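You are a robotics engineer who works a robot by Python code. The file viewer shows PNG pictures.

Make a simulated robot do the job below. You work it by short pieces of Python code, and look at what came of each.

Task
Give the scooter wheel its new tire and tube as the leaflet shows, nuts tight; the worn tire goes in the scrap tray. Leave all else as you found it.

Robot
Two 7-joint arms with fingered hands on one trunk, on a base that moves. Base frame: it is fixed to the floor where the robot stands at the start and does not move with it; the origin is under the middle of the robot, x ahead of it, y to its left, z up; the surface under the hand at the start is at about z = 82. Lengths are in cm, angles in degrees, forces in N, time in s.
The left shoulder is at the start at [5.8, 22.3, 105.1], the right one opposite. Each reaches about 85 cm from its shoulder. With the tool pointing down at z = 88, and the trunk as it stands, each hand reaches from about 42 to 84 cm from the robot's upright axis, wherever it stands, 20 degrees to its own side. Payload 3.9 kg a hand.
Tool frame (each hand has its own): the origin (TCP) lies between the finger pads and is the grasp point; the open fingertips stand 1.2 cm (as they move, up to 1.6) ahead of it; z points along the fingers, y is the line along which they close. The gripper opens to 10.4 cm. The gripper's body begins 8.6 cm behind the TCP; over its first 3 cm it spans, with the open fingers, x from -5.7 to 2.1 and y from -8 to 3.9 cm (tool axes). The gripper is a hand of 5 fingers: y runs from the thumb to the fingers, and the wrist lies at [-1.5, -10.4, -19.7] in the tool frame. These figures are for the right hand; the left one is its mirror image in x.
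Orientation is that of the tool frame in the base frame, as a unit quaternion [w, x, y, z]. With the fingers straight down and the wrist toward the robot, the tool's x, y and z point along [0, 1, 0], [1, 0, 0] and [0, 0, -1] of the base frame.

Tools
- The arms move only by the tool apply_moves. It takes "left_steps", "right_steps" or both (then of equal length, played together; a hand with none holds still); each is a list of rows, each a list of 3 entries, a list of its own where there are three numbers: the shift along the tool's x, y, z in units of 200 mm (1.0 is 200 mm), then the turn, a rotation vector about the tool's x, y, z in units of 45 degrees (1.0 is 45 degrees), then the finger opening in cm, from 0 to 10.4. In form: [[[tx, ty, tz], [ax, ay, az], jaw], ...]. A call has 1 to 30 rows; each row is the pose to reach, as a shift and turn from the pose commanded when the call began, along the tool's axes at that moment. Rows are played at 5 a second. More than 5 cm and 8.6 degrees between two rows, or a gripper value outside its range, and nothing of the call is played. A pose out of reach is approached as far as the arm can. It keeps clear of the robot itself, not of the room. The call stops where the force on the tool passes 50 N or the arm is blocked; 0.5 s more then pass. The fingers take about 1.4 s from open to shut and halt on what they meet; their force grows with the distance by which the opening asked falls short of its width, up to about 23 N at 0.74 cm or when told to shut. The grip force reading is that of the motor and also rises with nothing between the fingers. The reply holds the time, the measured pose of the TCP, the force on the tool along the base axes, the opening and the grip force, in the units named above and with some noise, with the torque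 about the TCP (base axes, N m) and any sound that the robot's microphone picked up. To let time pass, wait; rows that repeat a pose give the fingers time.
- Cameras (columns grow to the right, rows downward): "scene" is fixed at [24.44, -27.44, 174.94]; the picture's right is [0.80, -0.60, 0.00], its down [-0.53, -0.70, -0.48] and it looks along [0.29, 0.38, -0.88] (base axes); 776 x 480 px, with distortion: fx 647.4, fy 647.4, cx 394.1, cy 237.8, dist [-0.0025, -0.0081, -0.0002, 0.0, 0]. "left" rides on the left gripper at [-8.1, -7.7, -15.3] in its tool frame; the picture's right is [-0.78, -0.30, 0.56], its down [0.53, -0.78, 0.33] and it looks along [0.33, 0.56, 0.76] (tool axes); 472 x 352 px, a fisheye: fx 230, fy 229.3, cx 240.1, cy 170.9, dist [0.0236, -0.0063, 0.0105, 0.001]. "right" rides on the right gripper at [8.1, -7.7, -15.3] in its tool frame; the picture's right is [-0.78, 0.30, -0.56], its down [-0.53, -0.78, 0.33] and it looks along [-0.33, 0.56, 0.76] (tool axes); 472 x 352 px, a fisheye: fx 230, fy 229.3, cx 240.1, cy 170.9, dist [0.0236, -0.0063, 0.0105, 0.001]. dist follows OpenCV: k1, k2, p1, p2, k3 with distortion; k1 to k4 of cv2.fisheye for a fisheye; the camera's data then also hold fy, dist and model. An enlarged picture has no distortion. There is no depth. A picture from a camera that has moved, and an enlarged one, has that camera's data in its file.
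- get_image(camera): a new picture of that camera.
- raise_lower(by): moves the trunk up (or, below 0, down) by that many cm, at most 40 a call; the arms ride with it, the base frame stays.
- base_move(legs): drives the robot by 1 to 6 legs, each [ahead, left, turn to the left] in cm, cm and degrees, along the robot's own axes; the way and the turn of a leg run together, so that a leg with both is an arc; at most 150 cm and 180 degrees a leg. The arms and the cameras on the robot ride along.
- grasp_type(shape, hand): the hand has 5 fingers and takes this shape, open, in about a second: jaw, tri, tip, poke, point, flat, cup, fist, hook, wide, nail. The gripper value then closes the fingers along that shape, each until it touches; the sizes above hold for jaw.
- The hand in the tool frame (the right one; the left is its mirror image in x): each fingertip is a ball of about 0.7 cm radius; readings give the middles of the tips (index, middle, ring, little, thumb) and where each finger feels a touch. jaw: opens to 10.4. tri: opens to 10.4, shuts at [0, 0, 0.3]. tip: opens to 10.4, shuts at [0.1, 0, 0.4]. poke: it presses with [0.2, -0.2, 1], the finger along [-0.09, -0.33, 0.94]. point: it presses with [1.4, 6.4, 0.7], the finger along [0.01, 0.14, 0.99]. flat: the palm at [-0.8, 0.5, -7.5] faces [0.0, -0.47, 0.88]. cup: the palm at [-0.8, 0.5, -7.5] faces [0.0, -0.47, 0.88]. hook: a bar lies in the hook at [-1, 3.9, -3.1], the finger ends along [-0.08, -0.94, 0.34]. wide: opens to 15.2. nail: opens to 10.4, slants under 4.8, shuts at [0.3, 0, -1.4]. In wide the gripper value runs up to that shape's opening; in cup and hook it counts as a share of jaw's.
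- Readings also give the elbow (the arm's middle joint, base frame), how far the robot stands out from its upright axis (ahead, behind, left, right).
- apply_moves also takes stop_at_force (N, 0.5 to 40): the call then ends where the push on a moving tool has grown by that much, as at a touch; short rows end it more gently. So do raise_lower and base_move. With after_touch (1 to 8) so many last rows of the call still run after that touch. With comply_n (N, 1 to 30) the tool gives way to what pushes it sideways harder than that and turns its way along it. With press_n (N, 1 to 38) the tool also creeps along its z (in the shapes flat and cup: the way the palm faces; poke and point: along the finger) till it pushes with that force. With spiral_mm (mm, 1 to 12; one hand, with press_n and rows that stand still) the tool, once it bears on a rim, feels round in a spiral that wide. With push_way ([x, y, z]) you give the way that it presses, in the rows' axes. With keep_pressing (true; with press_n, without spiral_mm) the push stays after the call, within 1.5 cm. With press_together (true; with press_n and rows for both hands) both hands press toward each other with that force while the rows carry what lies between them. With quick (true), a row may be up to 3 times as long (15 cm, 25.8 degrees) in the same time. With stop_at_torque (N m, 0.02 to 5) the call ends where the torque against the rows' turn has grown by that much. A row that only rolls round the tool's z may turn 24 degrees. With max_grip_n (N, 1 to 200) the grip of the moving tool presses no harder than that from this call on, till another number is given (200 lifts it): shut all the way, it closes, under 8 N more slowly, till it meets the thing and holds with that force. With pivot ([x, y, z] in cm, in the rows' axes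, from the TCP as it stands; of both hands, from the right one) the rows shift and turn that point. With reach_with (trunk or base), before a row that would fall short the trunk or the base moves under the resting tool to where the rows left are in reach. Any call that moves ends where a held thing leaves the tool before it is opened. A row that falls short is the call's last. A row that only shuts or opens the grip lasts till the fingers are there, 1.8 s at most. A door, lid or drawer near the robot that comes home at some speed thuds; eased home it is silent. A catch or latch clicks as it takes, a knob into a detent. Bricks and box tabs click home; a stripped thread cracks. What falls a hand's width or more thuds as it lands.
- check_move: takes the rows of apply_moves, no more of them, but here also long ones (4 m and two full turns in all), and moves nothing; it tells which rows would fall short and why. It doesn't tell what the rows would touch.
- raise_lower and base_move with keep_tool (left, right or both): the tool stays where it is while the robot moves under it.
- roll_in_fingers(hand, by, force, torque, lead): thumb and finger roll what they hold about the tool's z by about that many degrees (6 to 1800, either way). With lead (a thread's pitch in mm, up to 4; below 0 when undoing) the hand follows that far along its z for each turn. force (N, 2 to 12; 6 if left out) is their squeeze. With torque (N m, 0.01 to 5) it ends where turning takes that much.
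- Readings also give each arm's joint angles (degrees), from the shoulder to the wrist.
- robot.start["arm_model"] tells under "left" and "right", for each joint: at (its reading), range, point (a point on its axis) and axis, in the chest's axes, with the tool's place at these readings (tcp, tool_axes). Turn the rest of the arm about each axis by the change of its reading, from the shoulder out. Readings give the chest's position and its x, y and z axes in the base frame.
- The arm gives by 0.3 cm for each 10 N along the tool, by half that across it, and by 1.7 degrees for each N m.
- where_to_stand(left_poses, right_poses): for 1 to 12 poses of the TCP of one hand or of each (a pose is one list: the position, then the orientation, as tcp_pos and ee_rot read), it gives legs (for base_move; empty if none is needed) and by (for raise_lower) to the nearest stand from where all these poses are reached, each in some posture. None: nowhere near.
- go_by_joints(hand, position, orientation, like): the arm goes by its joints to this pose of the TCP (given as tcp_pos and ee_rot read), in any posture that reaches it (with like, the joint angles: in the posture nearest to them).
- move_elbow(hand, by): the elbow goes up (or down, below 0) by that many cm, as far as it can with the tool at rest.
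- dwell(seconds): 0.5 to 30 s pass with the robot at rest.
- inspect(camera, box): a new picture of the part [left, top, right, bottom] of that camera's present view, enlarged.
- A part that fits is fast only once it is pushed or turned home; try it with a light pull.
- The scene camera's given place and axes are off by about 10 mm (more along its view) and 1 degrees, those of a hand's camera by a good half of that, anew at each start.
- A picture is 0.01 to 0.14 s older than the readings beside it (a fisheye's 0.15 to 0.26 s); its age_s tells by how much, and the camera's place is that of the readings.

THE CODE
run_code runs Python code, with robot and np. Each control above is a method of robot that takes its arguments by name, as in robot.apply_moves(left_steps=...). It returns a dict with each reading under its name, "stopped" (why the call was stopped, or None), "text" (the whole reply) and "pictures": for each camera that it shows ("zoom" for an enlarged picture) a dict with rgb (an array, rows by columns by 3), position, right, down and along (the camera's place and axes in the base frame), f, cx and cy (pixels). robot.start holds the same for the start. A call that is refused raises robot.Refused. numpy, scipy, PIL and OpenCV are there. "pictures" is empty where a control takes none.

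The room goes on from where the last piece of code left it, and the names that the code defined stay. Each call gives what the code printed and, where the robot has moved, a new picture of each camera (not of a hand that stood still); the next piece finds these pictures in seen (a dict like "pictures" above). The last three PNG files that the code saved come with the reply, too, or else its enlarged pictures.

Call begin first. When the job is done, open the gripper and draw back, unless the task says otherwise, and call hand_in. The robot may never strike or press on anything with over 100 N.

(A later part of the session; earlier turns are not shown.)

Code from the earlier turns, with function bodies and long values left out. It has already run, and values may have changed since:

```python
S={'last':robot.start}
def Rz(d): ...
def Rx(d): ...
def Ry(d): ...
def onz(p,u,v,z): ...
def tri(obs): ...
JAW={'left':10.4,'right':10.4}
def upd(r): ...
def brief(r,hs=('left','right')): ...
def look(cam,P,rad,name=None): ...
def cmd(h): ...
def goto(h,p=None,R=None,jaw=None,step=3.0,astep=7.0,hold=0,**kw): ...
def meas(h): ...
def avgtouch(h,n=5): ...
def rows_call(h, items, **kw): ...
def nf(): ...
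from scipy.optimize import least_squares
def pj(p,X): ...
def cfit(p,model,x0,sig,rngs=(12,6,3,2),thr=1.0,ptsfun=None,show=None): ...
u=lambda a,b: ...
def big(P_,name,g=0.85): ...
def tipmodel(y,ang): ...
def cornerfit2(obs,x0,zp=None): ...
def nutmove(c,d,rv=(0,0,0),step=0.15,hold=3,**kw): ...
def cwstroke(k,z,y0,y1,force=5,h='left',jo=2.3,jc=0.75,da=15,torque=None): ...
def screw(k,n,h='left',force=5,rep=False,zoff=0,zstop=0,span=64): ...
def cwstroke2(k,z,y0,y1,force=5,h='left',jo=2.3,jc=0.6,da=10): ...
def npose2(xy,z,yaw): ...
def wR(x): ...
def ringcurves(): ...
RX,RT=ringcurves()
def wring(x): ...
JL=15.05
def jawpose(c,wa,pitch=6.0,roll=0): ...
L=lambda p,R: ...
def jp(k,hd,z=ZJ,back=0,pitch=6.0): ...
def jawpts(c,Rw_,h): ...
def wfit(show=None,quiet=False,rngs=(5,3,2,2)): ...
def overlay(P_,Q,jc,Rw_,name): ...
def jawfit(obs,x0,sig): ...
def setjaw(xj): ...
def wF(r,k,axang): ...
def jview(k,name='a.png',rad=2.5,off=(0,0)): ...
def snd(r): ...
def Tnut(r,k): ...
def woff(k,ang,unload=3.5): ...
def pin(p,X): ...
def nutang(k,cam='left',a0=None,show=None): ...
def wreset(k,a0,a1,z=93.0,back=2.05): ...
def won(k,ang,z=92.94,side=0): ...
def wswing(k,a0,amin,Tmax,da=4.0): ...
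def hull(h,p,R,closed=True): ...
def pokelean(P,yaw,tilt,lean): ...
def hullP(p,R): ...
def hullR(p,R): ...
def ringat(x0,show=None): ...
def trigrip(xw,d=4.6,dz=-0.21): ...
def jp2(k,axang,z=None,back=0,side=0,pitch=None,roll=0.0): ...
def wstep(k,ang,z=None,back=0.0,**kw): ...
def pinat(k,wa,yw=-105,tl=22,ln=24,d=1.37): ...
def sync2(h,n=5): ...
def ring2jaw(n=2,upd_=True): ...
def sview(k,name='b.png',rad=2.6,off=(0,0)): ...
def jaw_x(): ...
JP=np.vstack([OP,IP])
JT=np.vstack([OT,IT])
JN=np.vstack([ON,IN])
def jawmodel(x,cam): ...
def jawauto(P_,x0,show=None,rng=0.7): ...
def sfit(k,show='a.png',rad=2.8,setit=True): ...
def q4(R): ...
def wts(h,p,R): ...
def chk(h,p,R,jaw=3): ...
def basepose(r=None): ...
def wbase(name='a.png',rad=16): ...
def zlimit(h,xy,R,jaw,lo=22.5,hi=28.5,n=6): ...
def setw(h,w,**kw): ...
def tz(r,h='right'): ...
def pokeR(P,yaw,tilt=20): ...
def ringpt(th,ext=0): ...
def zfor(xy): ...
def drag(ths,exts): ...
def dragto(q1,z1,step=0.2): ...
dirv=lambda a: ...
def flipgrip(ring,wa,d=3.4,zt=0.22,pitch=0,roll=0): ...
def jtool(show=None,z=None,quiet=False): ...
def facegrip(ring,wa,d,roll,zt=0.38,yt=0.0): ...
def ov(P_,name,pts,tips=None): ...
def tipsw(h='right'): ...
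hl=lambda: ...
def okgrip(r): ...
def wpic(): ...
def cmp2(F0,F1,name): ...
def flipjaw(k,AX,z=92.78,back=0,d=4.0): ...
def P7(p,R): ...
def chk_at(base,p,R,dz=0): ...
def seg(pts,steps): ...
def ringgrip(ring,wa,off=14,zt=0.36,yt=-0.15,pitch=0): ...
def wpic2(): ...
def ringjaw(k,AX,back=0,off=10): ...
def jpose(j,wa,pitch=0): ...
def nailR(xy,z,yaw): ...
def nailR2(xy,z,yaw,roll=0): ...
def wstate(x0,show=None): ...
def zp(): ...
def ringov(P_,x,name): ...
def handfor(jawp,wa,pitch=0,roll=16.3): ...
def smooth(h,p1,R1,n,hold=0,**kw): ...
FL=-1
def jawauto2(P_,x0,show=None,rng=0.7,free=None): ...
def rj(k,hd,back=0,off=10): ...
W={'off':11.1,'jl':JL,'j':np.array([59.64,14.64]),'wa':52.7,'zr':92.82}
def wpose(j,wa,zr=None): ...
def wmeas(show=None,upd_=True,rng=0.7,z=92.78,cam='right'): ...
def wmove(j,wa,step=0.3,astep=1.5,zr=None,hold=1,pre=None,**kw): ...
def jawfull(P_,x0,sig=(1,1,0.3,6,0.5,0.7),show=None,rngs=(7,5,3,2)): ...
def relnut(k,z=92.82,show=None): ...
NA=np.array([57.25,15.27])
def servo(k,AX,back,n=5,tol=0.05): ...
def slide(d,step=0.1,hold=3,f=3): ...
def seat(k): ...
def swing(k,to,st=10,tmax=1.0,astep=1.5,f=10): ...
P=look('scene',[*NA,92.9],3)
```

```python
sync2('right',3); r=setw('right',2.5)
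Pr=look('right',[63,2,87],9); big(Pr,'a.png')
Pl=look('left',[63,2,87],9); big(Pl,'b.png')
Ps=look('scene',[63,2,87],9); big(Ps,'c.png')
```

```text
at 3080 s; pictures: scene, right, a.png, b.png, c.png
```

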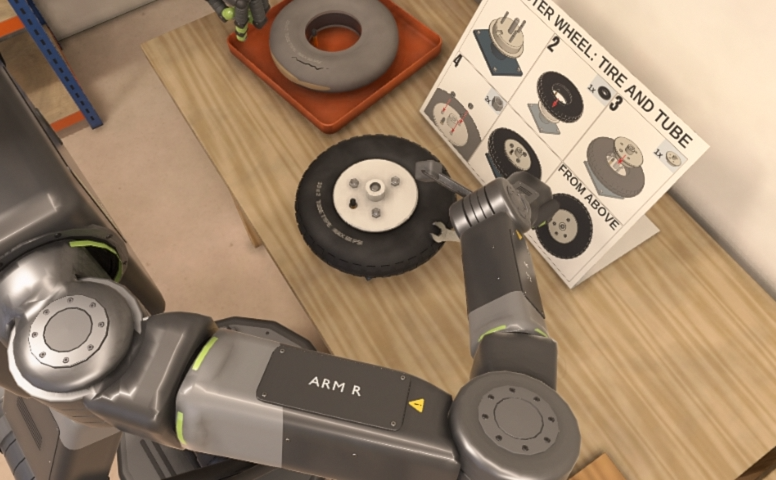

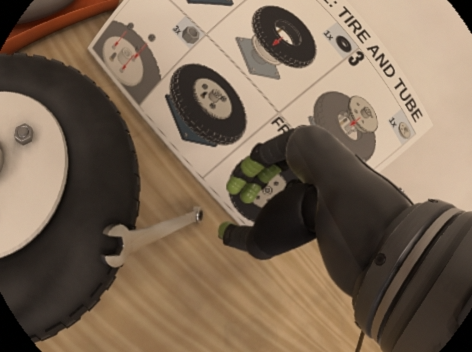

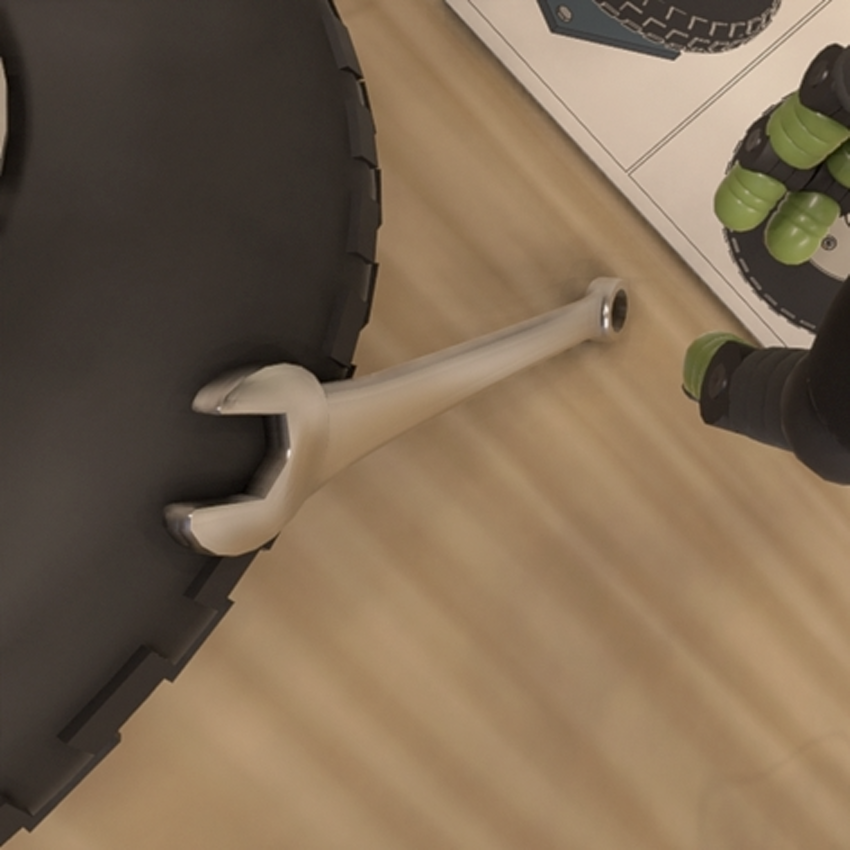

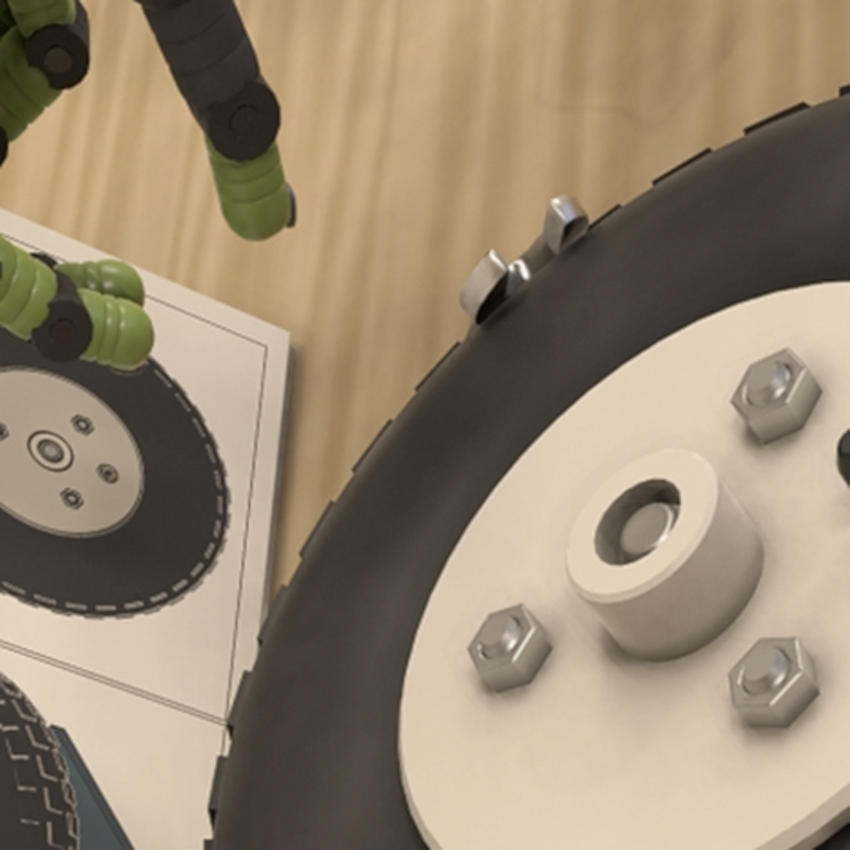

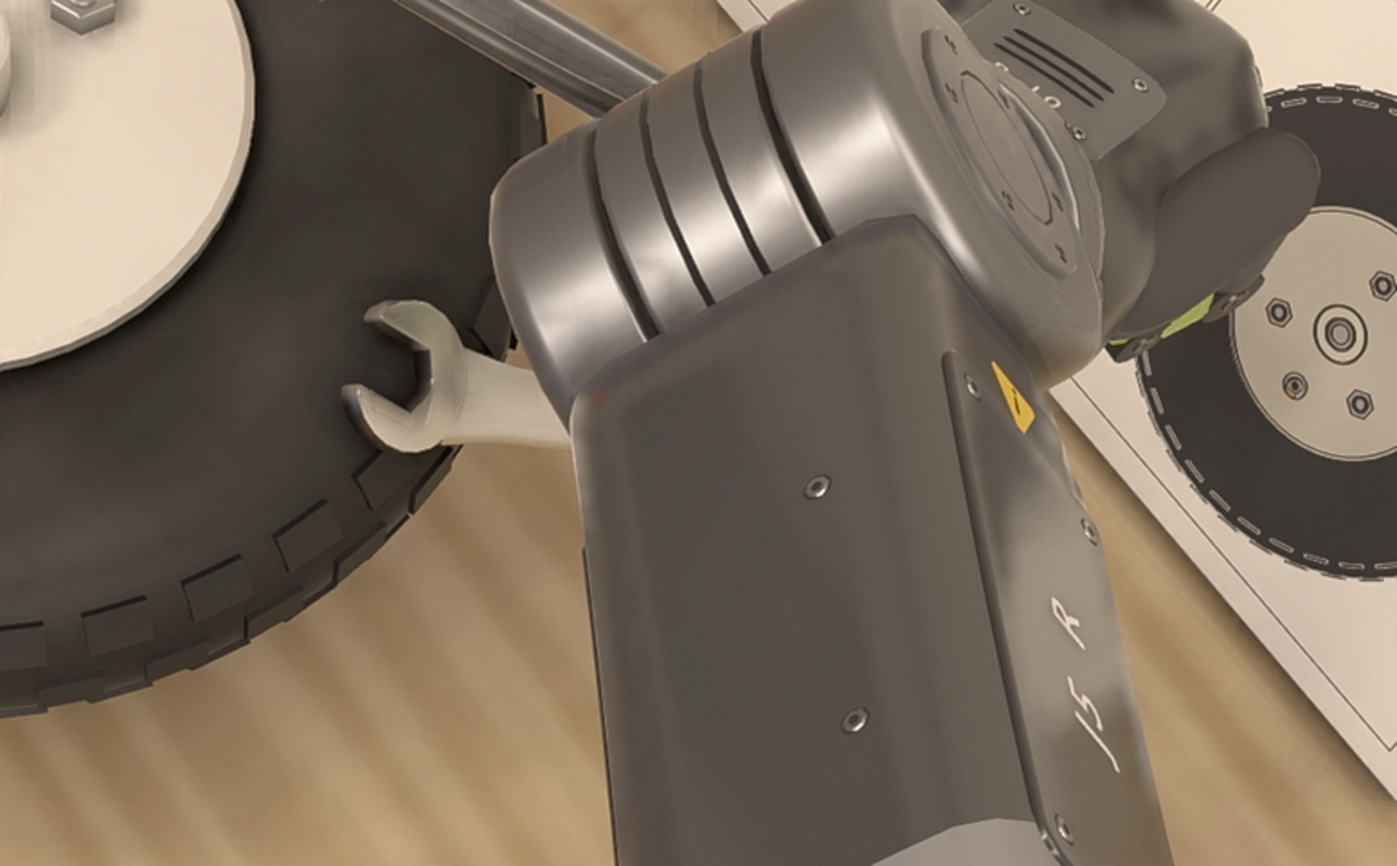

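```python
h1,e1=tri([(Pr,*u(195,404)),(Ps,*u(366,316)),(Pl,*u(497,252))]); h2,e2=tri([(Pr,*u(166,510)),(Ps,*u(343,391)),(Pl,*u(557,198))])
print(h1,e1,h2,e2)
rg0=onz(Pr,*u(607,310),83.0); print(rg0, np.linalg.norm((h1+h2)/2-rg0))
v=(h1+h2)/2-rg0; print('dir',np.degrees(np.arctan2(v[1],v[0])),'elev',np.degrees(np.arcsin(v[2]/np.linalg.norm(v))))
r=goto('right',cmd('right')[0]+[-1,-3,3],cmd('right')[1],step=1)
```

```text
[56.891  5.921 93.318] [0.1, 0.13, 0.09] [55.648  5.053 93.025] [0.15, 0.17, 0.11]
[67.638 -0.145 83.   ] 16.26150039644509
dir 153.64366687852737 elev 38.72025177588759
at 3081 s; pictures: scene, right
```

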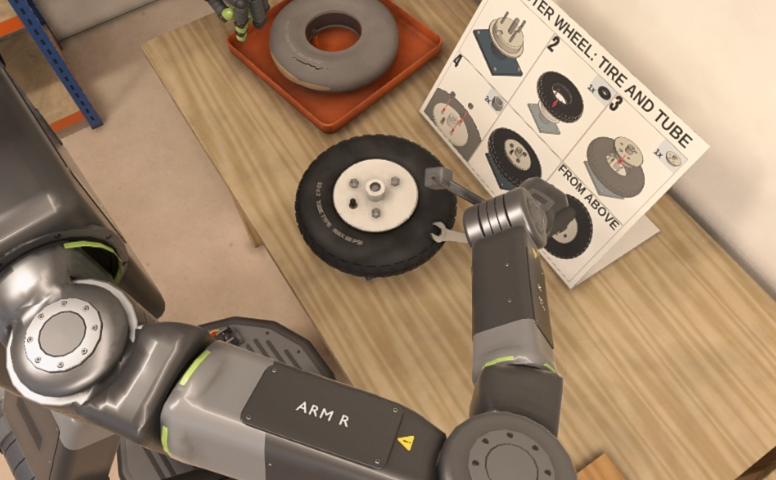

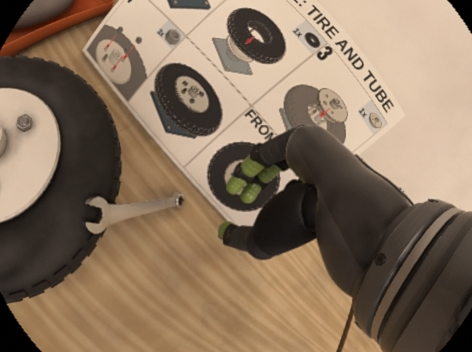

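```python
def wmodel(x0,cam,ring=True,jaw=True,handle=(2.5,12.0)):
    m=np.array([1,FL,1.]); Rj=wR(x0)@Rz(15*FL); jc=x0[:3]+wR(x0)@[JL,0,0]; v=Rj.T@(np.array(cam)-jc); vis=((JN*m)@v)>0.15*np.linalg.norm(v)
    Ms=[];Ts=[]
    if jaw:
        Ms.append(np.vstack([JP*m+[0,0,.28],(JP*m)[vis]-[0,0,.28]])@Rz(15*FL).T+[JL,0,0]); Ts.append(np.vstack([JT*m,(JT*m)[vis]])@Rz(15*FL).T)
    if ring: Ms.append(RX); Ts.append(RT)
    M=np.vstack(Ms); TT=np.vstack(Ts)
    return lambda x:(M@wR(x).T+x[:3],TT@wR(x).T,np.zeros(len(M)))
x0=np.array([67.64,-0.15,83.0,0,-38.7,154.5])
Pr=look('right',[62,2.5,88],8)
mod=wmodel(x0,Pr['position'])
ov(Pr,'a.png',mod(x0)[0])
x1,e,n,N_=cfit(Pr,mod,x0,[0.5,0.5,0.1,8,3,3],rngs=(10,6,4,2),thr=0.6); print(x1,e,n,N_)
ov(Pr,'b.png',mod(x1)[0])
Ps=look('scene',[59,4,91],5); ov(Ps,'c.png',wmodel(x1,Ps['position'])(x1)[0])
```

```text
[ 68.003  -0.381  82.175 -22.916 -36.248 153.451] 0.6728398237327388 83 132
at 3081 s; pictures: a.png, b.png, c.png
```

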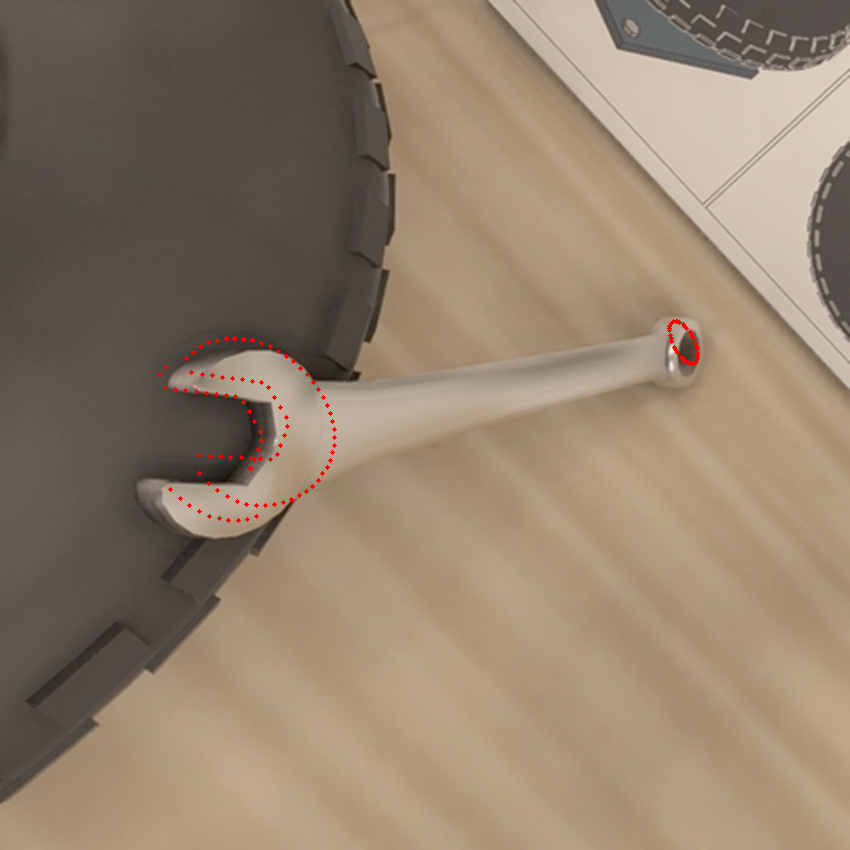

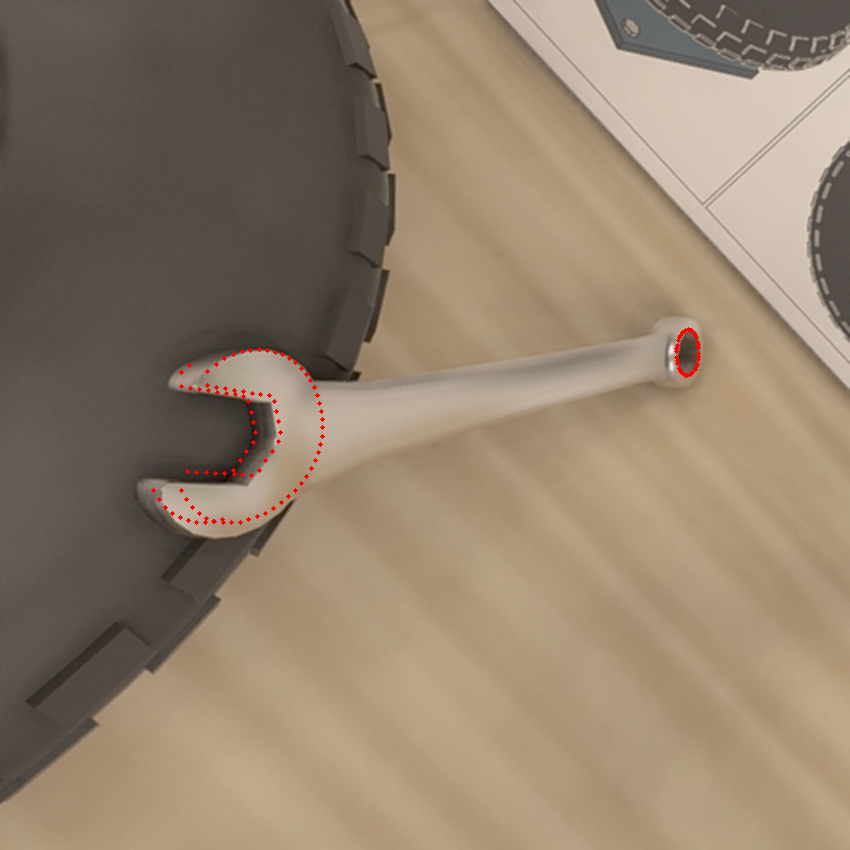

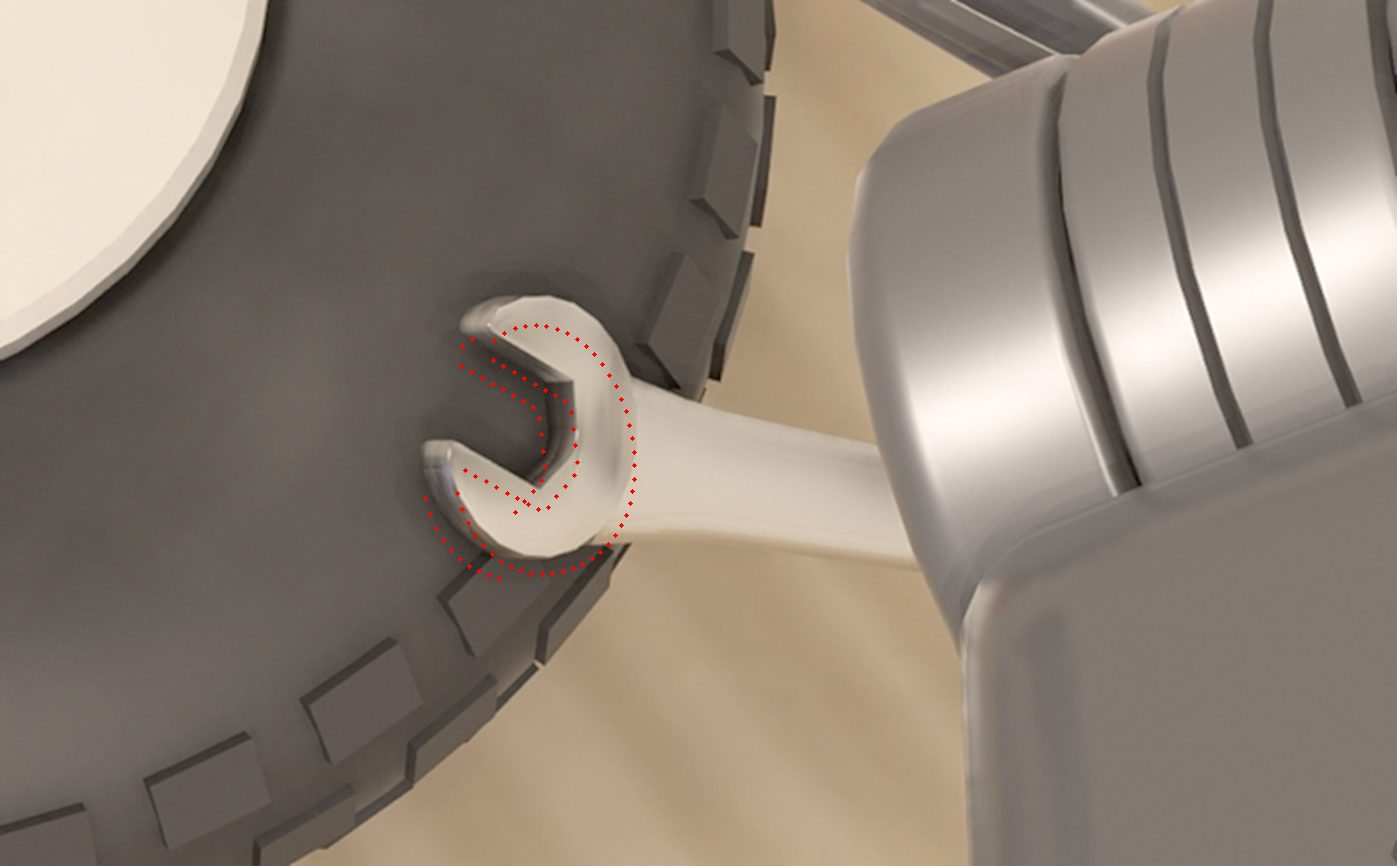

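```python
def jp(x_,y_,z_=0.28): return Rz(15*FL)@np.array([x_,y_,z_])+[JL,0,0]
MP=[jp(-.375,-.68),jp(-.714,0),jp(-.375,.68),jp(1.0,-.69),jp(1.0,.69)]
obs=[(Pr,MP[0],271,403),(Pr,MP[1],275,440),(Pr,MP[2],247,484),(Pr,MP[3],193,390),(Pr,MP[4],163,487),(Pr,np.array([0,0,.44]),689,352),
     (Ps,MP[0],572,381),(Ps,MP[1],578,441),(Ps,MP[2],540,487),(Ps,MP[3],489,335),(Ps,MP[4],452,443)]
def ringlow(x):
    R_=wR(x); n_=R_[:,2]; return x[2]-0.97*np.sqrt(1-n_[2]**2)-0.40*abs(n_[2])
def f(y):
    x=y[:6]; e=[]
    for P_,m_,a,b in obs:
        X=x[:3]+wR(x)@m_+(np.r_[y[6:8],0] if P_ is Ps else 0); d=np.linalg.norm(X-P_['position']); e+=list((pj(P_,X)[0]-u(a,b))*d/P_['f']/0.04)
    return np.r_[e,(ringlow(x)-82)/0.05,y[6:8]/0.1]
s=least_squares(f,np.r_[x0,0,0]); xw=s.x[:6]; print(s.x.round(2),np.round(s.fun,1))
ov(Pr,'b.png',wmodel(xw,Pr['position'])(xw)[0])
def nailgrip(x,d=7.4,zt=-1.08,yt=-0.1,droll=0,dp=0):
    Rw_=wR(x); R_=Rw_@Rx(droll)@Ry(dp)@np.diag([1.,-1,-1])@Rx(-1.5)
    return x[:3]+Rw_@[d,0,0]-R_@np.array([0.3,yt,zt]),R_
pg,Rg=nailgrip(xw); print(pg,Rg); print(chk('right',pg,Rg,2.4),chk('right',pg-5*Rg[:,2],Rg,2.4))
H=hullR(pg,Rg); print('min z',H[:,2].min(),'leaflet gap',min((71.0+(q[1]+11.6)*0.044+(q[2]-82)*0.62-q[0]) for q in H),'wrist',pg+Rg@[-1.5,-10.4,-19.7])
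```

```text
[ 67.67  -0.28  83.   -28.73 -37.03 154.4    0.13   0.03] [-1.  -0.7 -0.2  2.3 -0.8  0.5  0.5  0.3  1.5 -2.4 -0.  -0.3  0.1 -0.4 -0.6  1.5 -0.4  0.7 -0.  -1.3  0.6 -0.1  0.5  1.3  0.3]
[62.355  2.964 86.569] [[-0.72   0.647 -0.252]
 [ 0.345  0.648  0.679]
 [ 0.602  0.402 -0.69 ]]
OK OK
min z 83.60488821641755 leaflet gap 5.279802471565773 wrist [ 61.665 -17.668  95.073]
at 3081 s; pictures: scene, b.png
```

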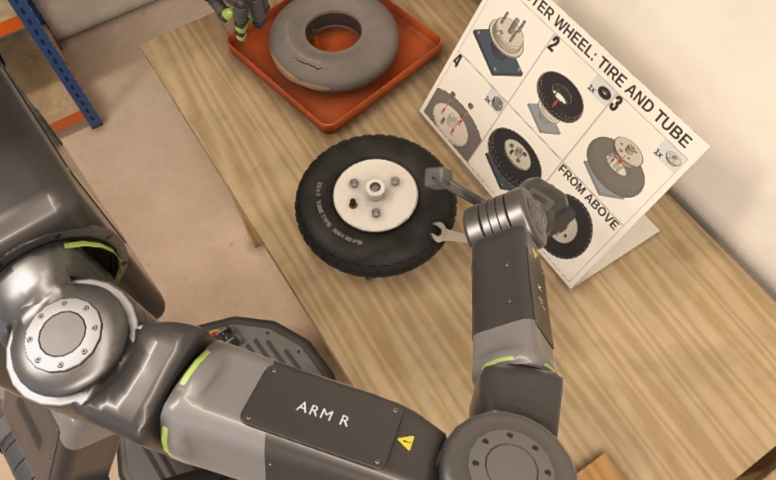

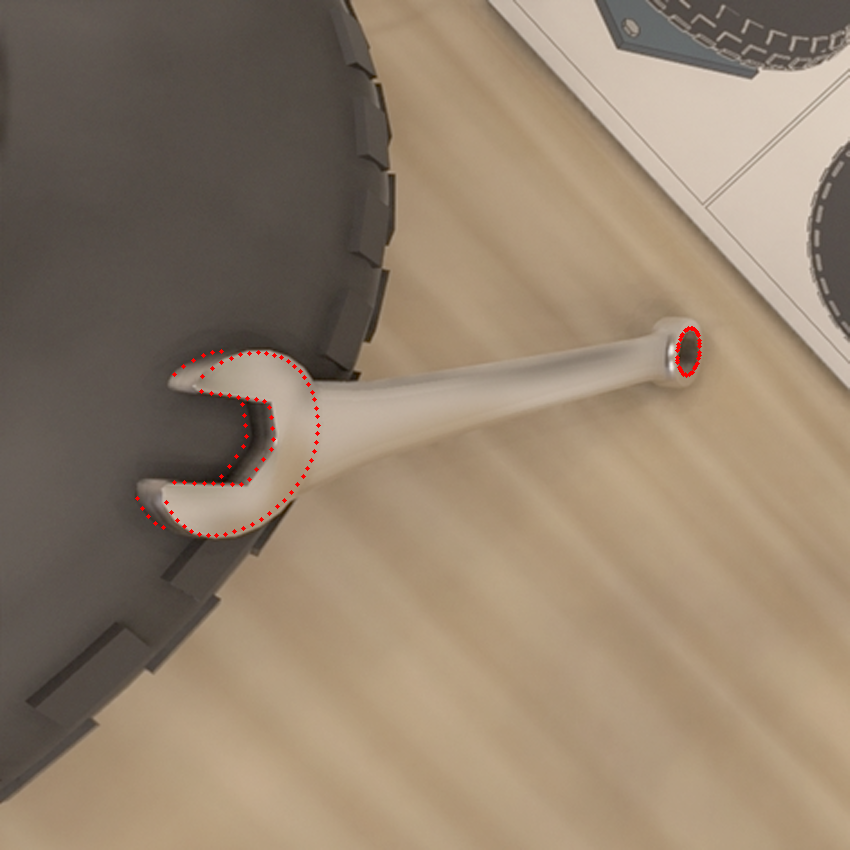

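```python
r=upd(robot.grasp_type(shape='nail',hand='right')); JAW['right']=r['right_gripper_width']; sync2('right',3); r=setw('right',2.5,max_grip_n=5)
pg,Rg=nailgrip(xw,d=7.45,zt=-1.12)
r=goto('right',pg-6.5*Rg[:,2],Rg,step=1,astep=4,stop_at_force=5); print(r['stopped'])
r=goto('right',pg-3.5*Rg[:,2],Rg,step=0.5,hold=2,stop_at_force=4); brief(r,['right'])
Pr=look('right',xw[:3]+wR(xw)@[10.5,0,0],6.5)
mod=wmodel(xw,Pr['position'],ring=False)
p,R=meas('right'); tips=[p+R@np.array(t) for t in np.array(r['right_fingertips'])[[0,4]]]
hp=lambda x:[x[:3]+wR(x)@[d,s_*0.575,0] for d in np.arange(2,13,1.) for s_ in (-1,1)]
ov(Pr,'a.png',np.vstack([mod(xw)[0],hp(xw)]),tips)
```

```text
None
right pos [63.15  0.61 89.07] z [-0.252  0.682 -0.687] yaw 44.7 F [-0.2, 0.4, -0.2] T [0.03, 0.02, -0.02] w 2.52 gf 0.0 J [44.6, 41.8, -55.8, 51.8, 141.1, -69.4, -64.8]
t 3089.8 stopped None []
at 3090 s; pictures: scene, right, a.png
```

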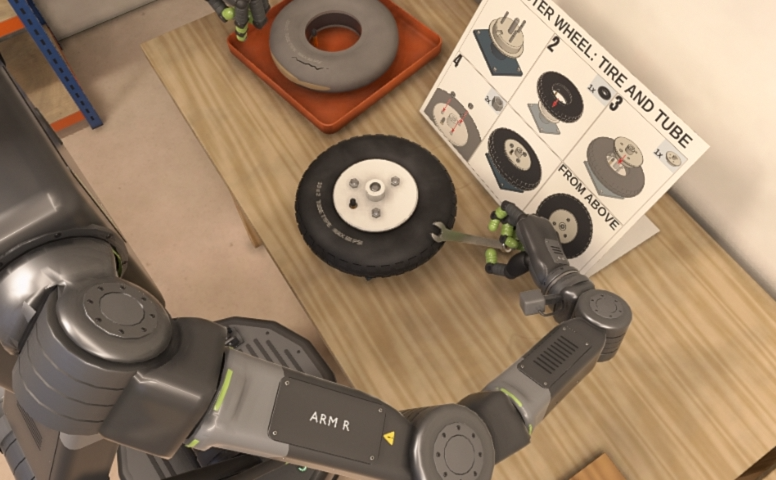

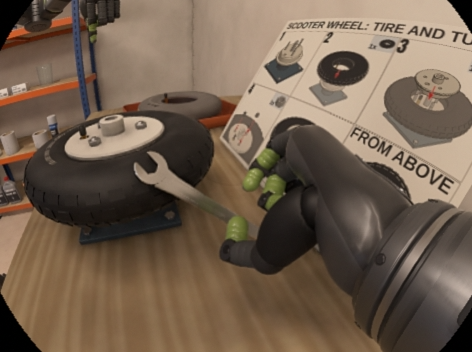

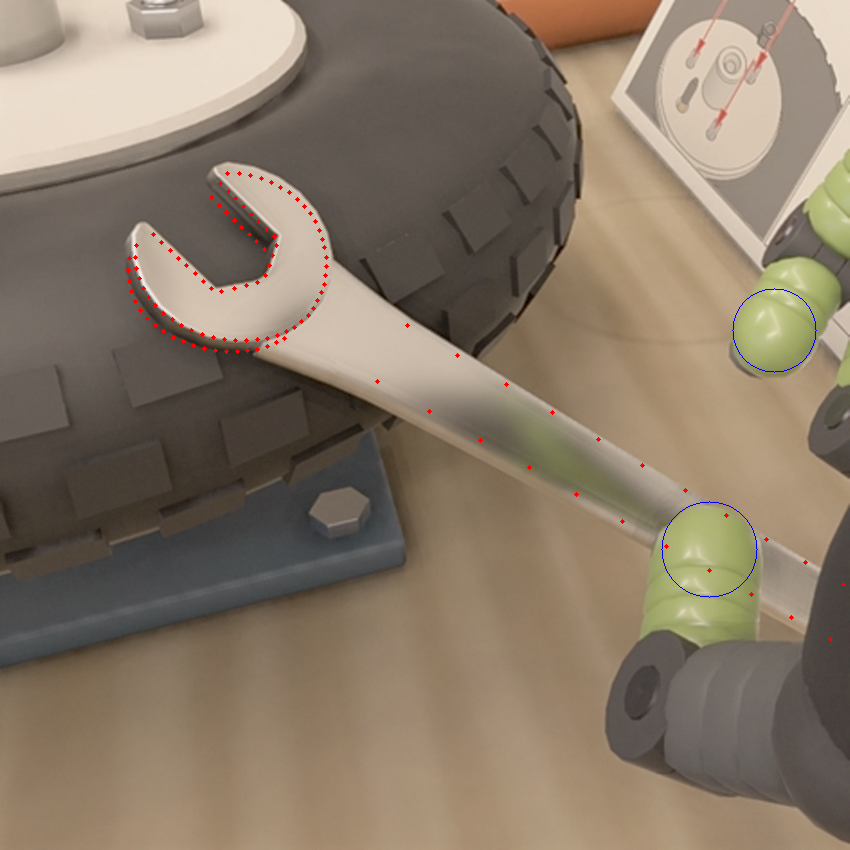

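```python
r=goto('right',pg,Rg,step=0.3,hold=3,stop_at_force=4); brief(r,['right']); print(r.get('right_mean force'))
p,R=meas('right'); print('err',R.T@(p-pg)); tips=[p+R@np.array(t) for t in np.array(r['right_fingertips'])[[0,4]]]; print(r['right_fingertips'])
c3=xw[:3]+wR(xw)@[7.45,0,0]
Pr=look('right',xw[:3]+wR(xw)@[10.5,0,0],6.0); ov(Pr,'a.png',np.vstack([mod(xw)[0],hp(xw)]),tips)
Ps=look('scene',c3,4); ov(Ps,'b.png',np.vstack([hp(xw)]),tips)
```

```text
right pos [62.36  2.98 86.65] z [-0.252  0.682 -0.687] yaw 44.7 F [-0.1, -0.4, -1.0] T [-0.01, 0.01, -0.01] w 2.52 gf 0.0 J [41.7, 39.7, -55.4, 53.2, 140.1, -66.1, -66.0]
t 3093.0 stopped None []
[-0.11, 0.03, -0.18]
err [ 0.059  0.027 -0.004]
[[0.18, 2.01, -1.37], [-0.95, -0.39, -4.67], [-2.45, -0.66, -5.45], [-3.64, -0.81, -6.22], [0.14, -1.99, -1.56]]
at 3093 s; pictures: scene, right, a.png, b.png
```

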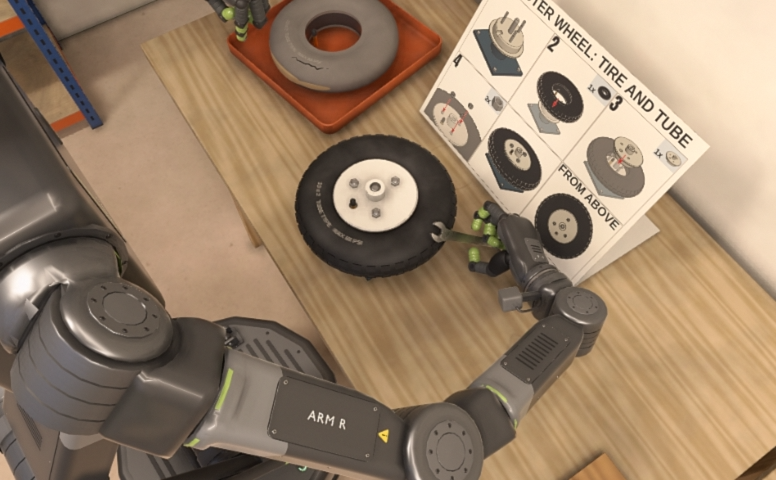

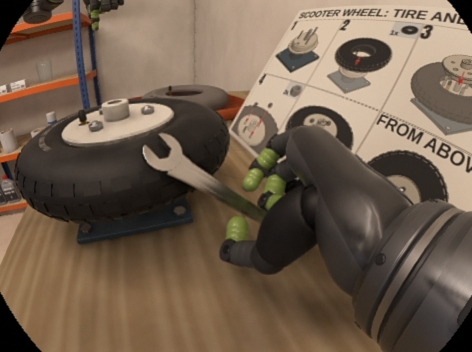

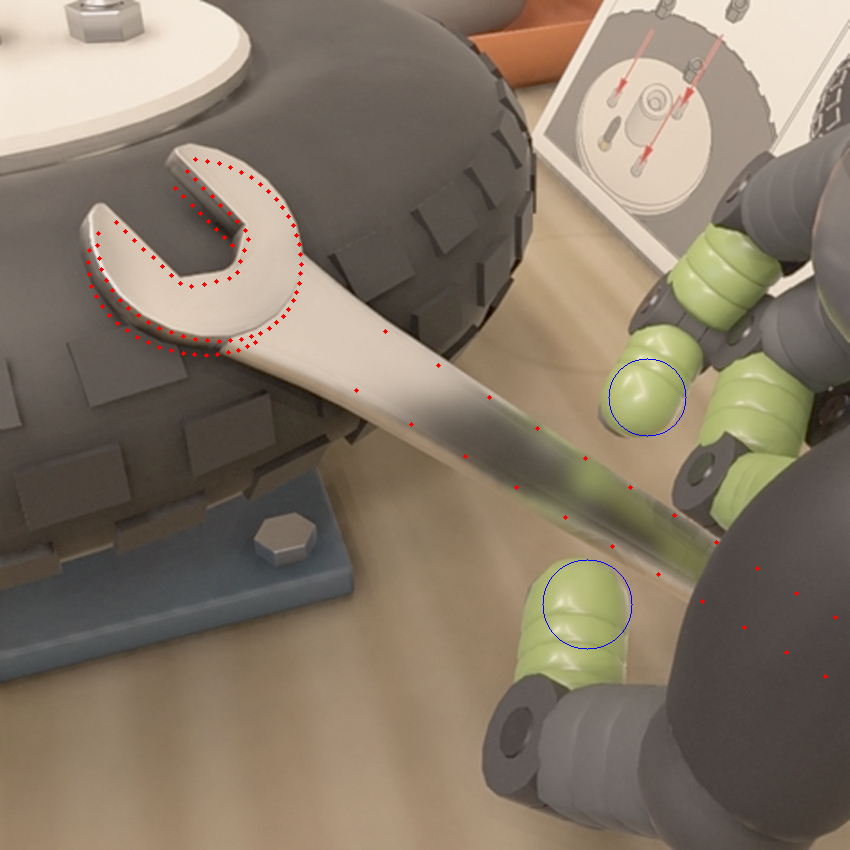

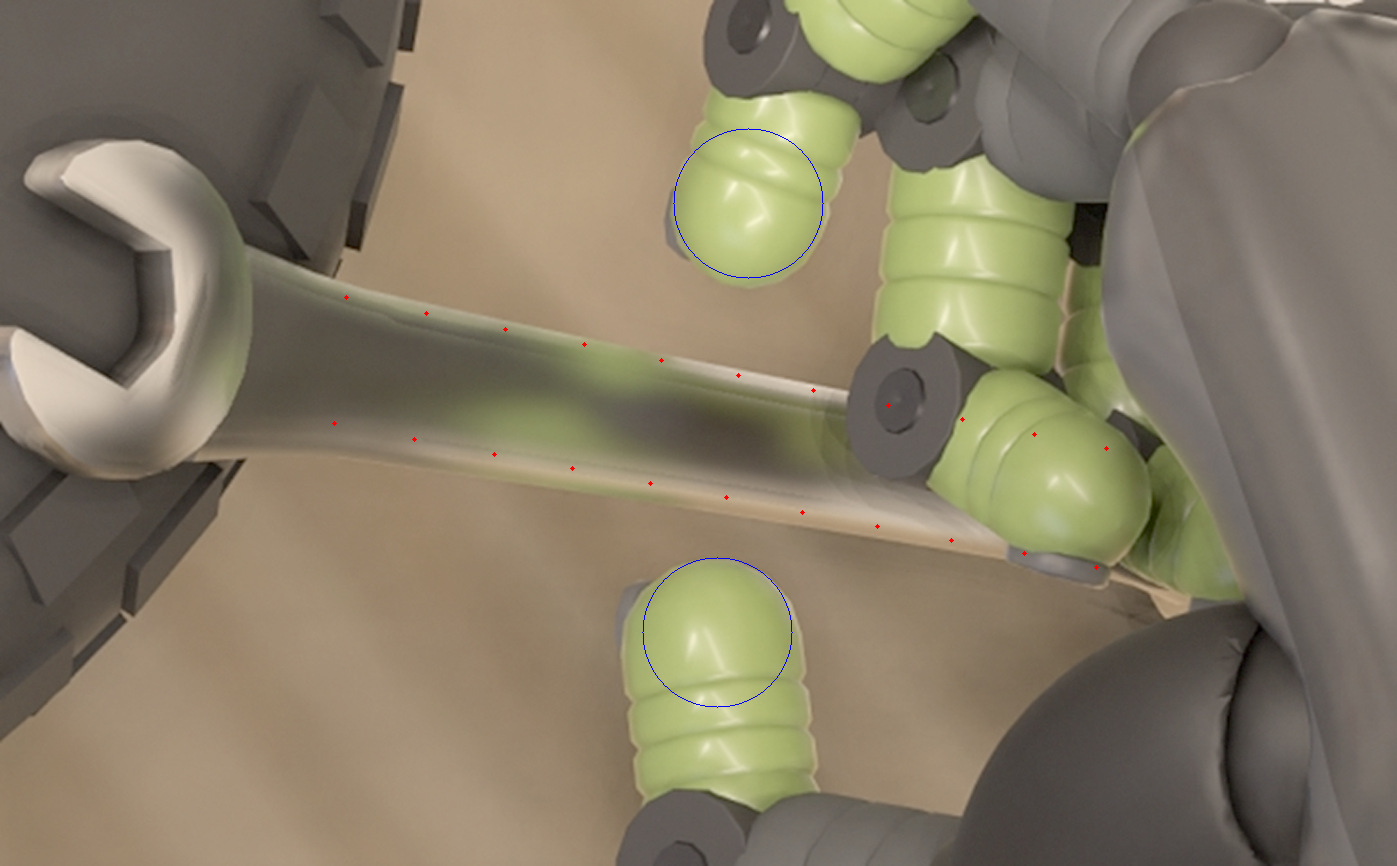

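```python
p,R=cmd('right')
r=rows_call('right',[(p,R,w) for w in (2.0,1.6,1.2,0.8,0,0,0,0)],max_grip_n=5); print(r['right_gripper_width'],r['right_gripper_force'],tz(r),r.get('right_mean force'),r['right_fingertips'])
T=avgtouch('right',3)
p,R=meas('right'); tips=[p+R@np.array(t) for t in np.array(S['last']['right_fingertips'])[[0,4]]]
Pr=look('right',xw[:3]+wR(xw)@[10.5,0,0],6.0); ov(Pr,'a.png',np.vstack([mod(xw)[0],hp(xw)]),tips)
Ps=look('scene',c3,4); ov(Ps,'b.png',np.vstack([hp(xw)]),tips)
```

```text
1.0 5.4 [[0.32, 0.69, -1.11], None, None, None, [0.27, -0.65, -1.2]] [0.23, -0.28, -0.05] [[0.25, 1.13, -1.39], [-0.95, -0.27, -5.74], [-2.43, -0.59, -6.37], [-3.59, -0.52, -6.88], [0.33, -1.17, -1.63]]
  touch [[0.3, 0.68, -1.09], None, None, None, [0.27, -0.69, -1.22]] F [ 0.967 -0.567  1.267] w 1.0
at 3098 s; pictures: scene, right, a.png, b.png
```

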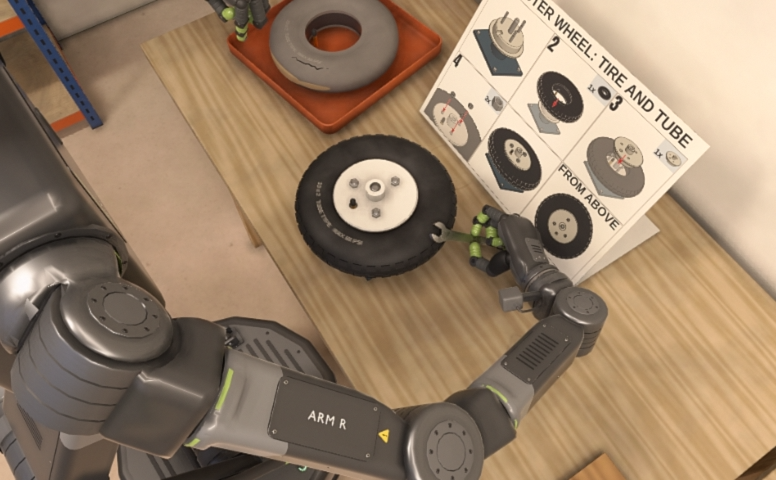

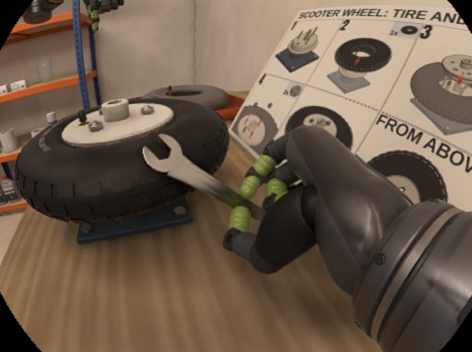

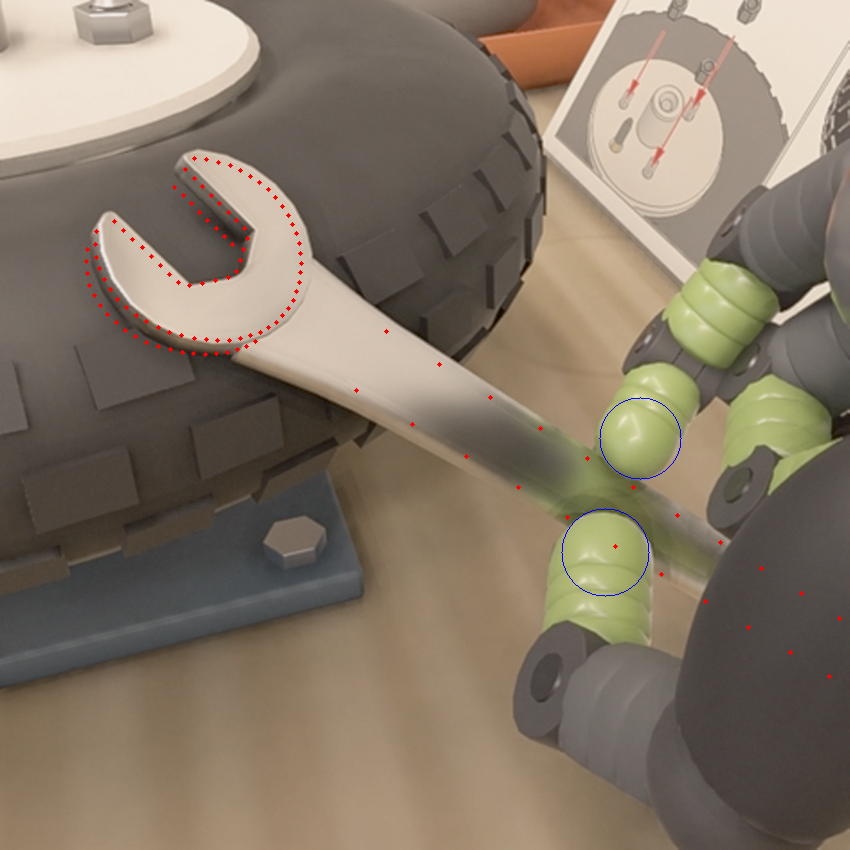

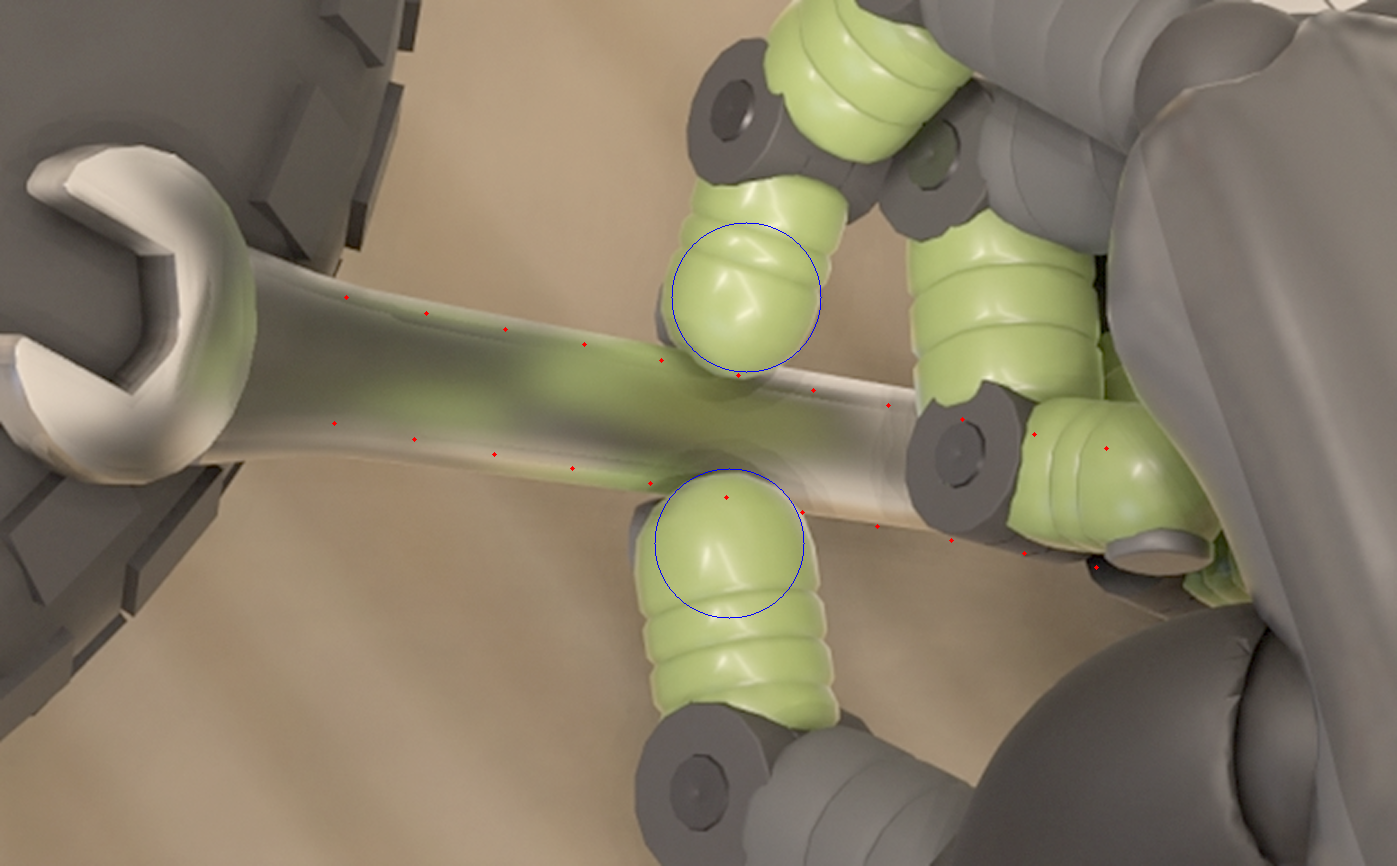

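```python
p,R=cmd('right')
r=goto('right',p-0.8*R[:,2],R,step=0.2,hold=2); print(r['right_gripper_width'],r['right_gripper_force'],tz(r),r.get('right_mean force'),r['stopped'])
r=upd(robot.dwell(seconds=2)); print(r['right_gripper_width'],tz(r),r['right_mean force'])
F0=wpic()
r=upd(robot.dwell(seconds=5)); print(r['right_gripper_width'],tz(r),r['right_mean force'])
F1=wpic(); cmp2(F0,F1,'a.png')
Ps=look('scene',c3,7); big(Ps,'b.png')
```

```text
0.79 4.6 [[0.32, 0.48, -1.15], None, None, None, [0.26, -0.82, -0.78]] [-0.03, -0.39, -0.99] None
0.78 [[0.28, 0.53, -1.29], None, None, None, [0.32, -0.65, -0.68]] [-0.04, 0.11, -0.62]
0.78 [[0.26, 0.59, -1.16], None, None, None, [0.3, -0.74, -0.87]] [-0.03, 0.15, -0.69]
at 3106 s; pictures: scene, right, a.png, b.png
```

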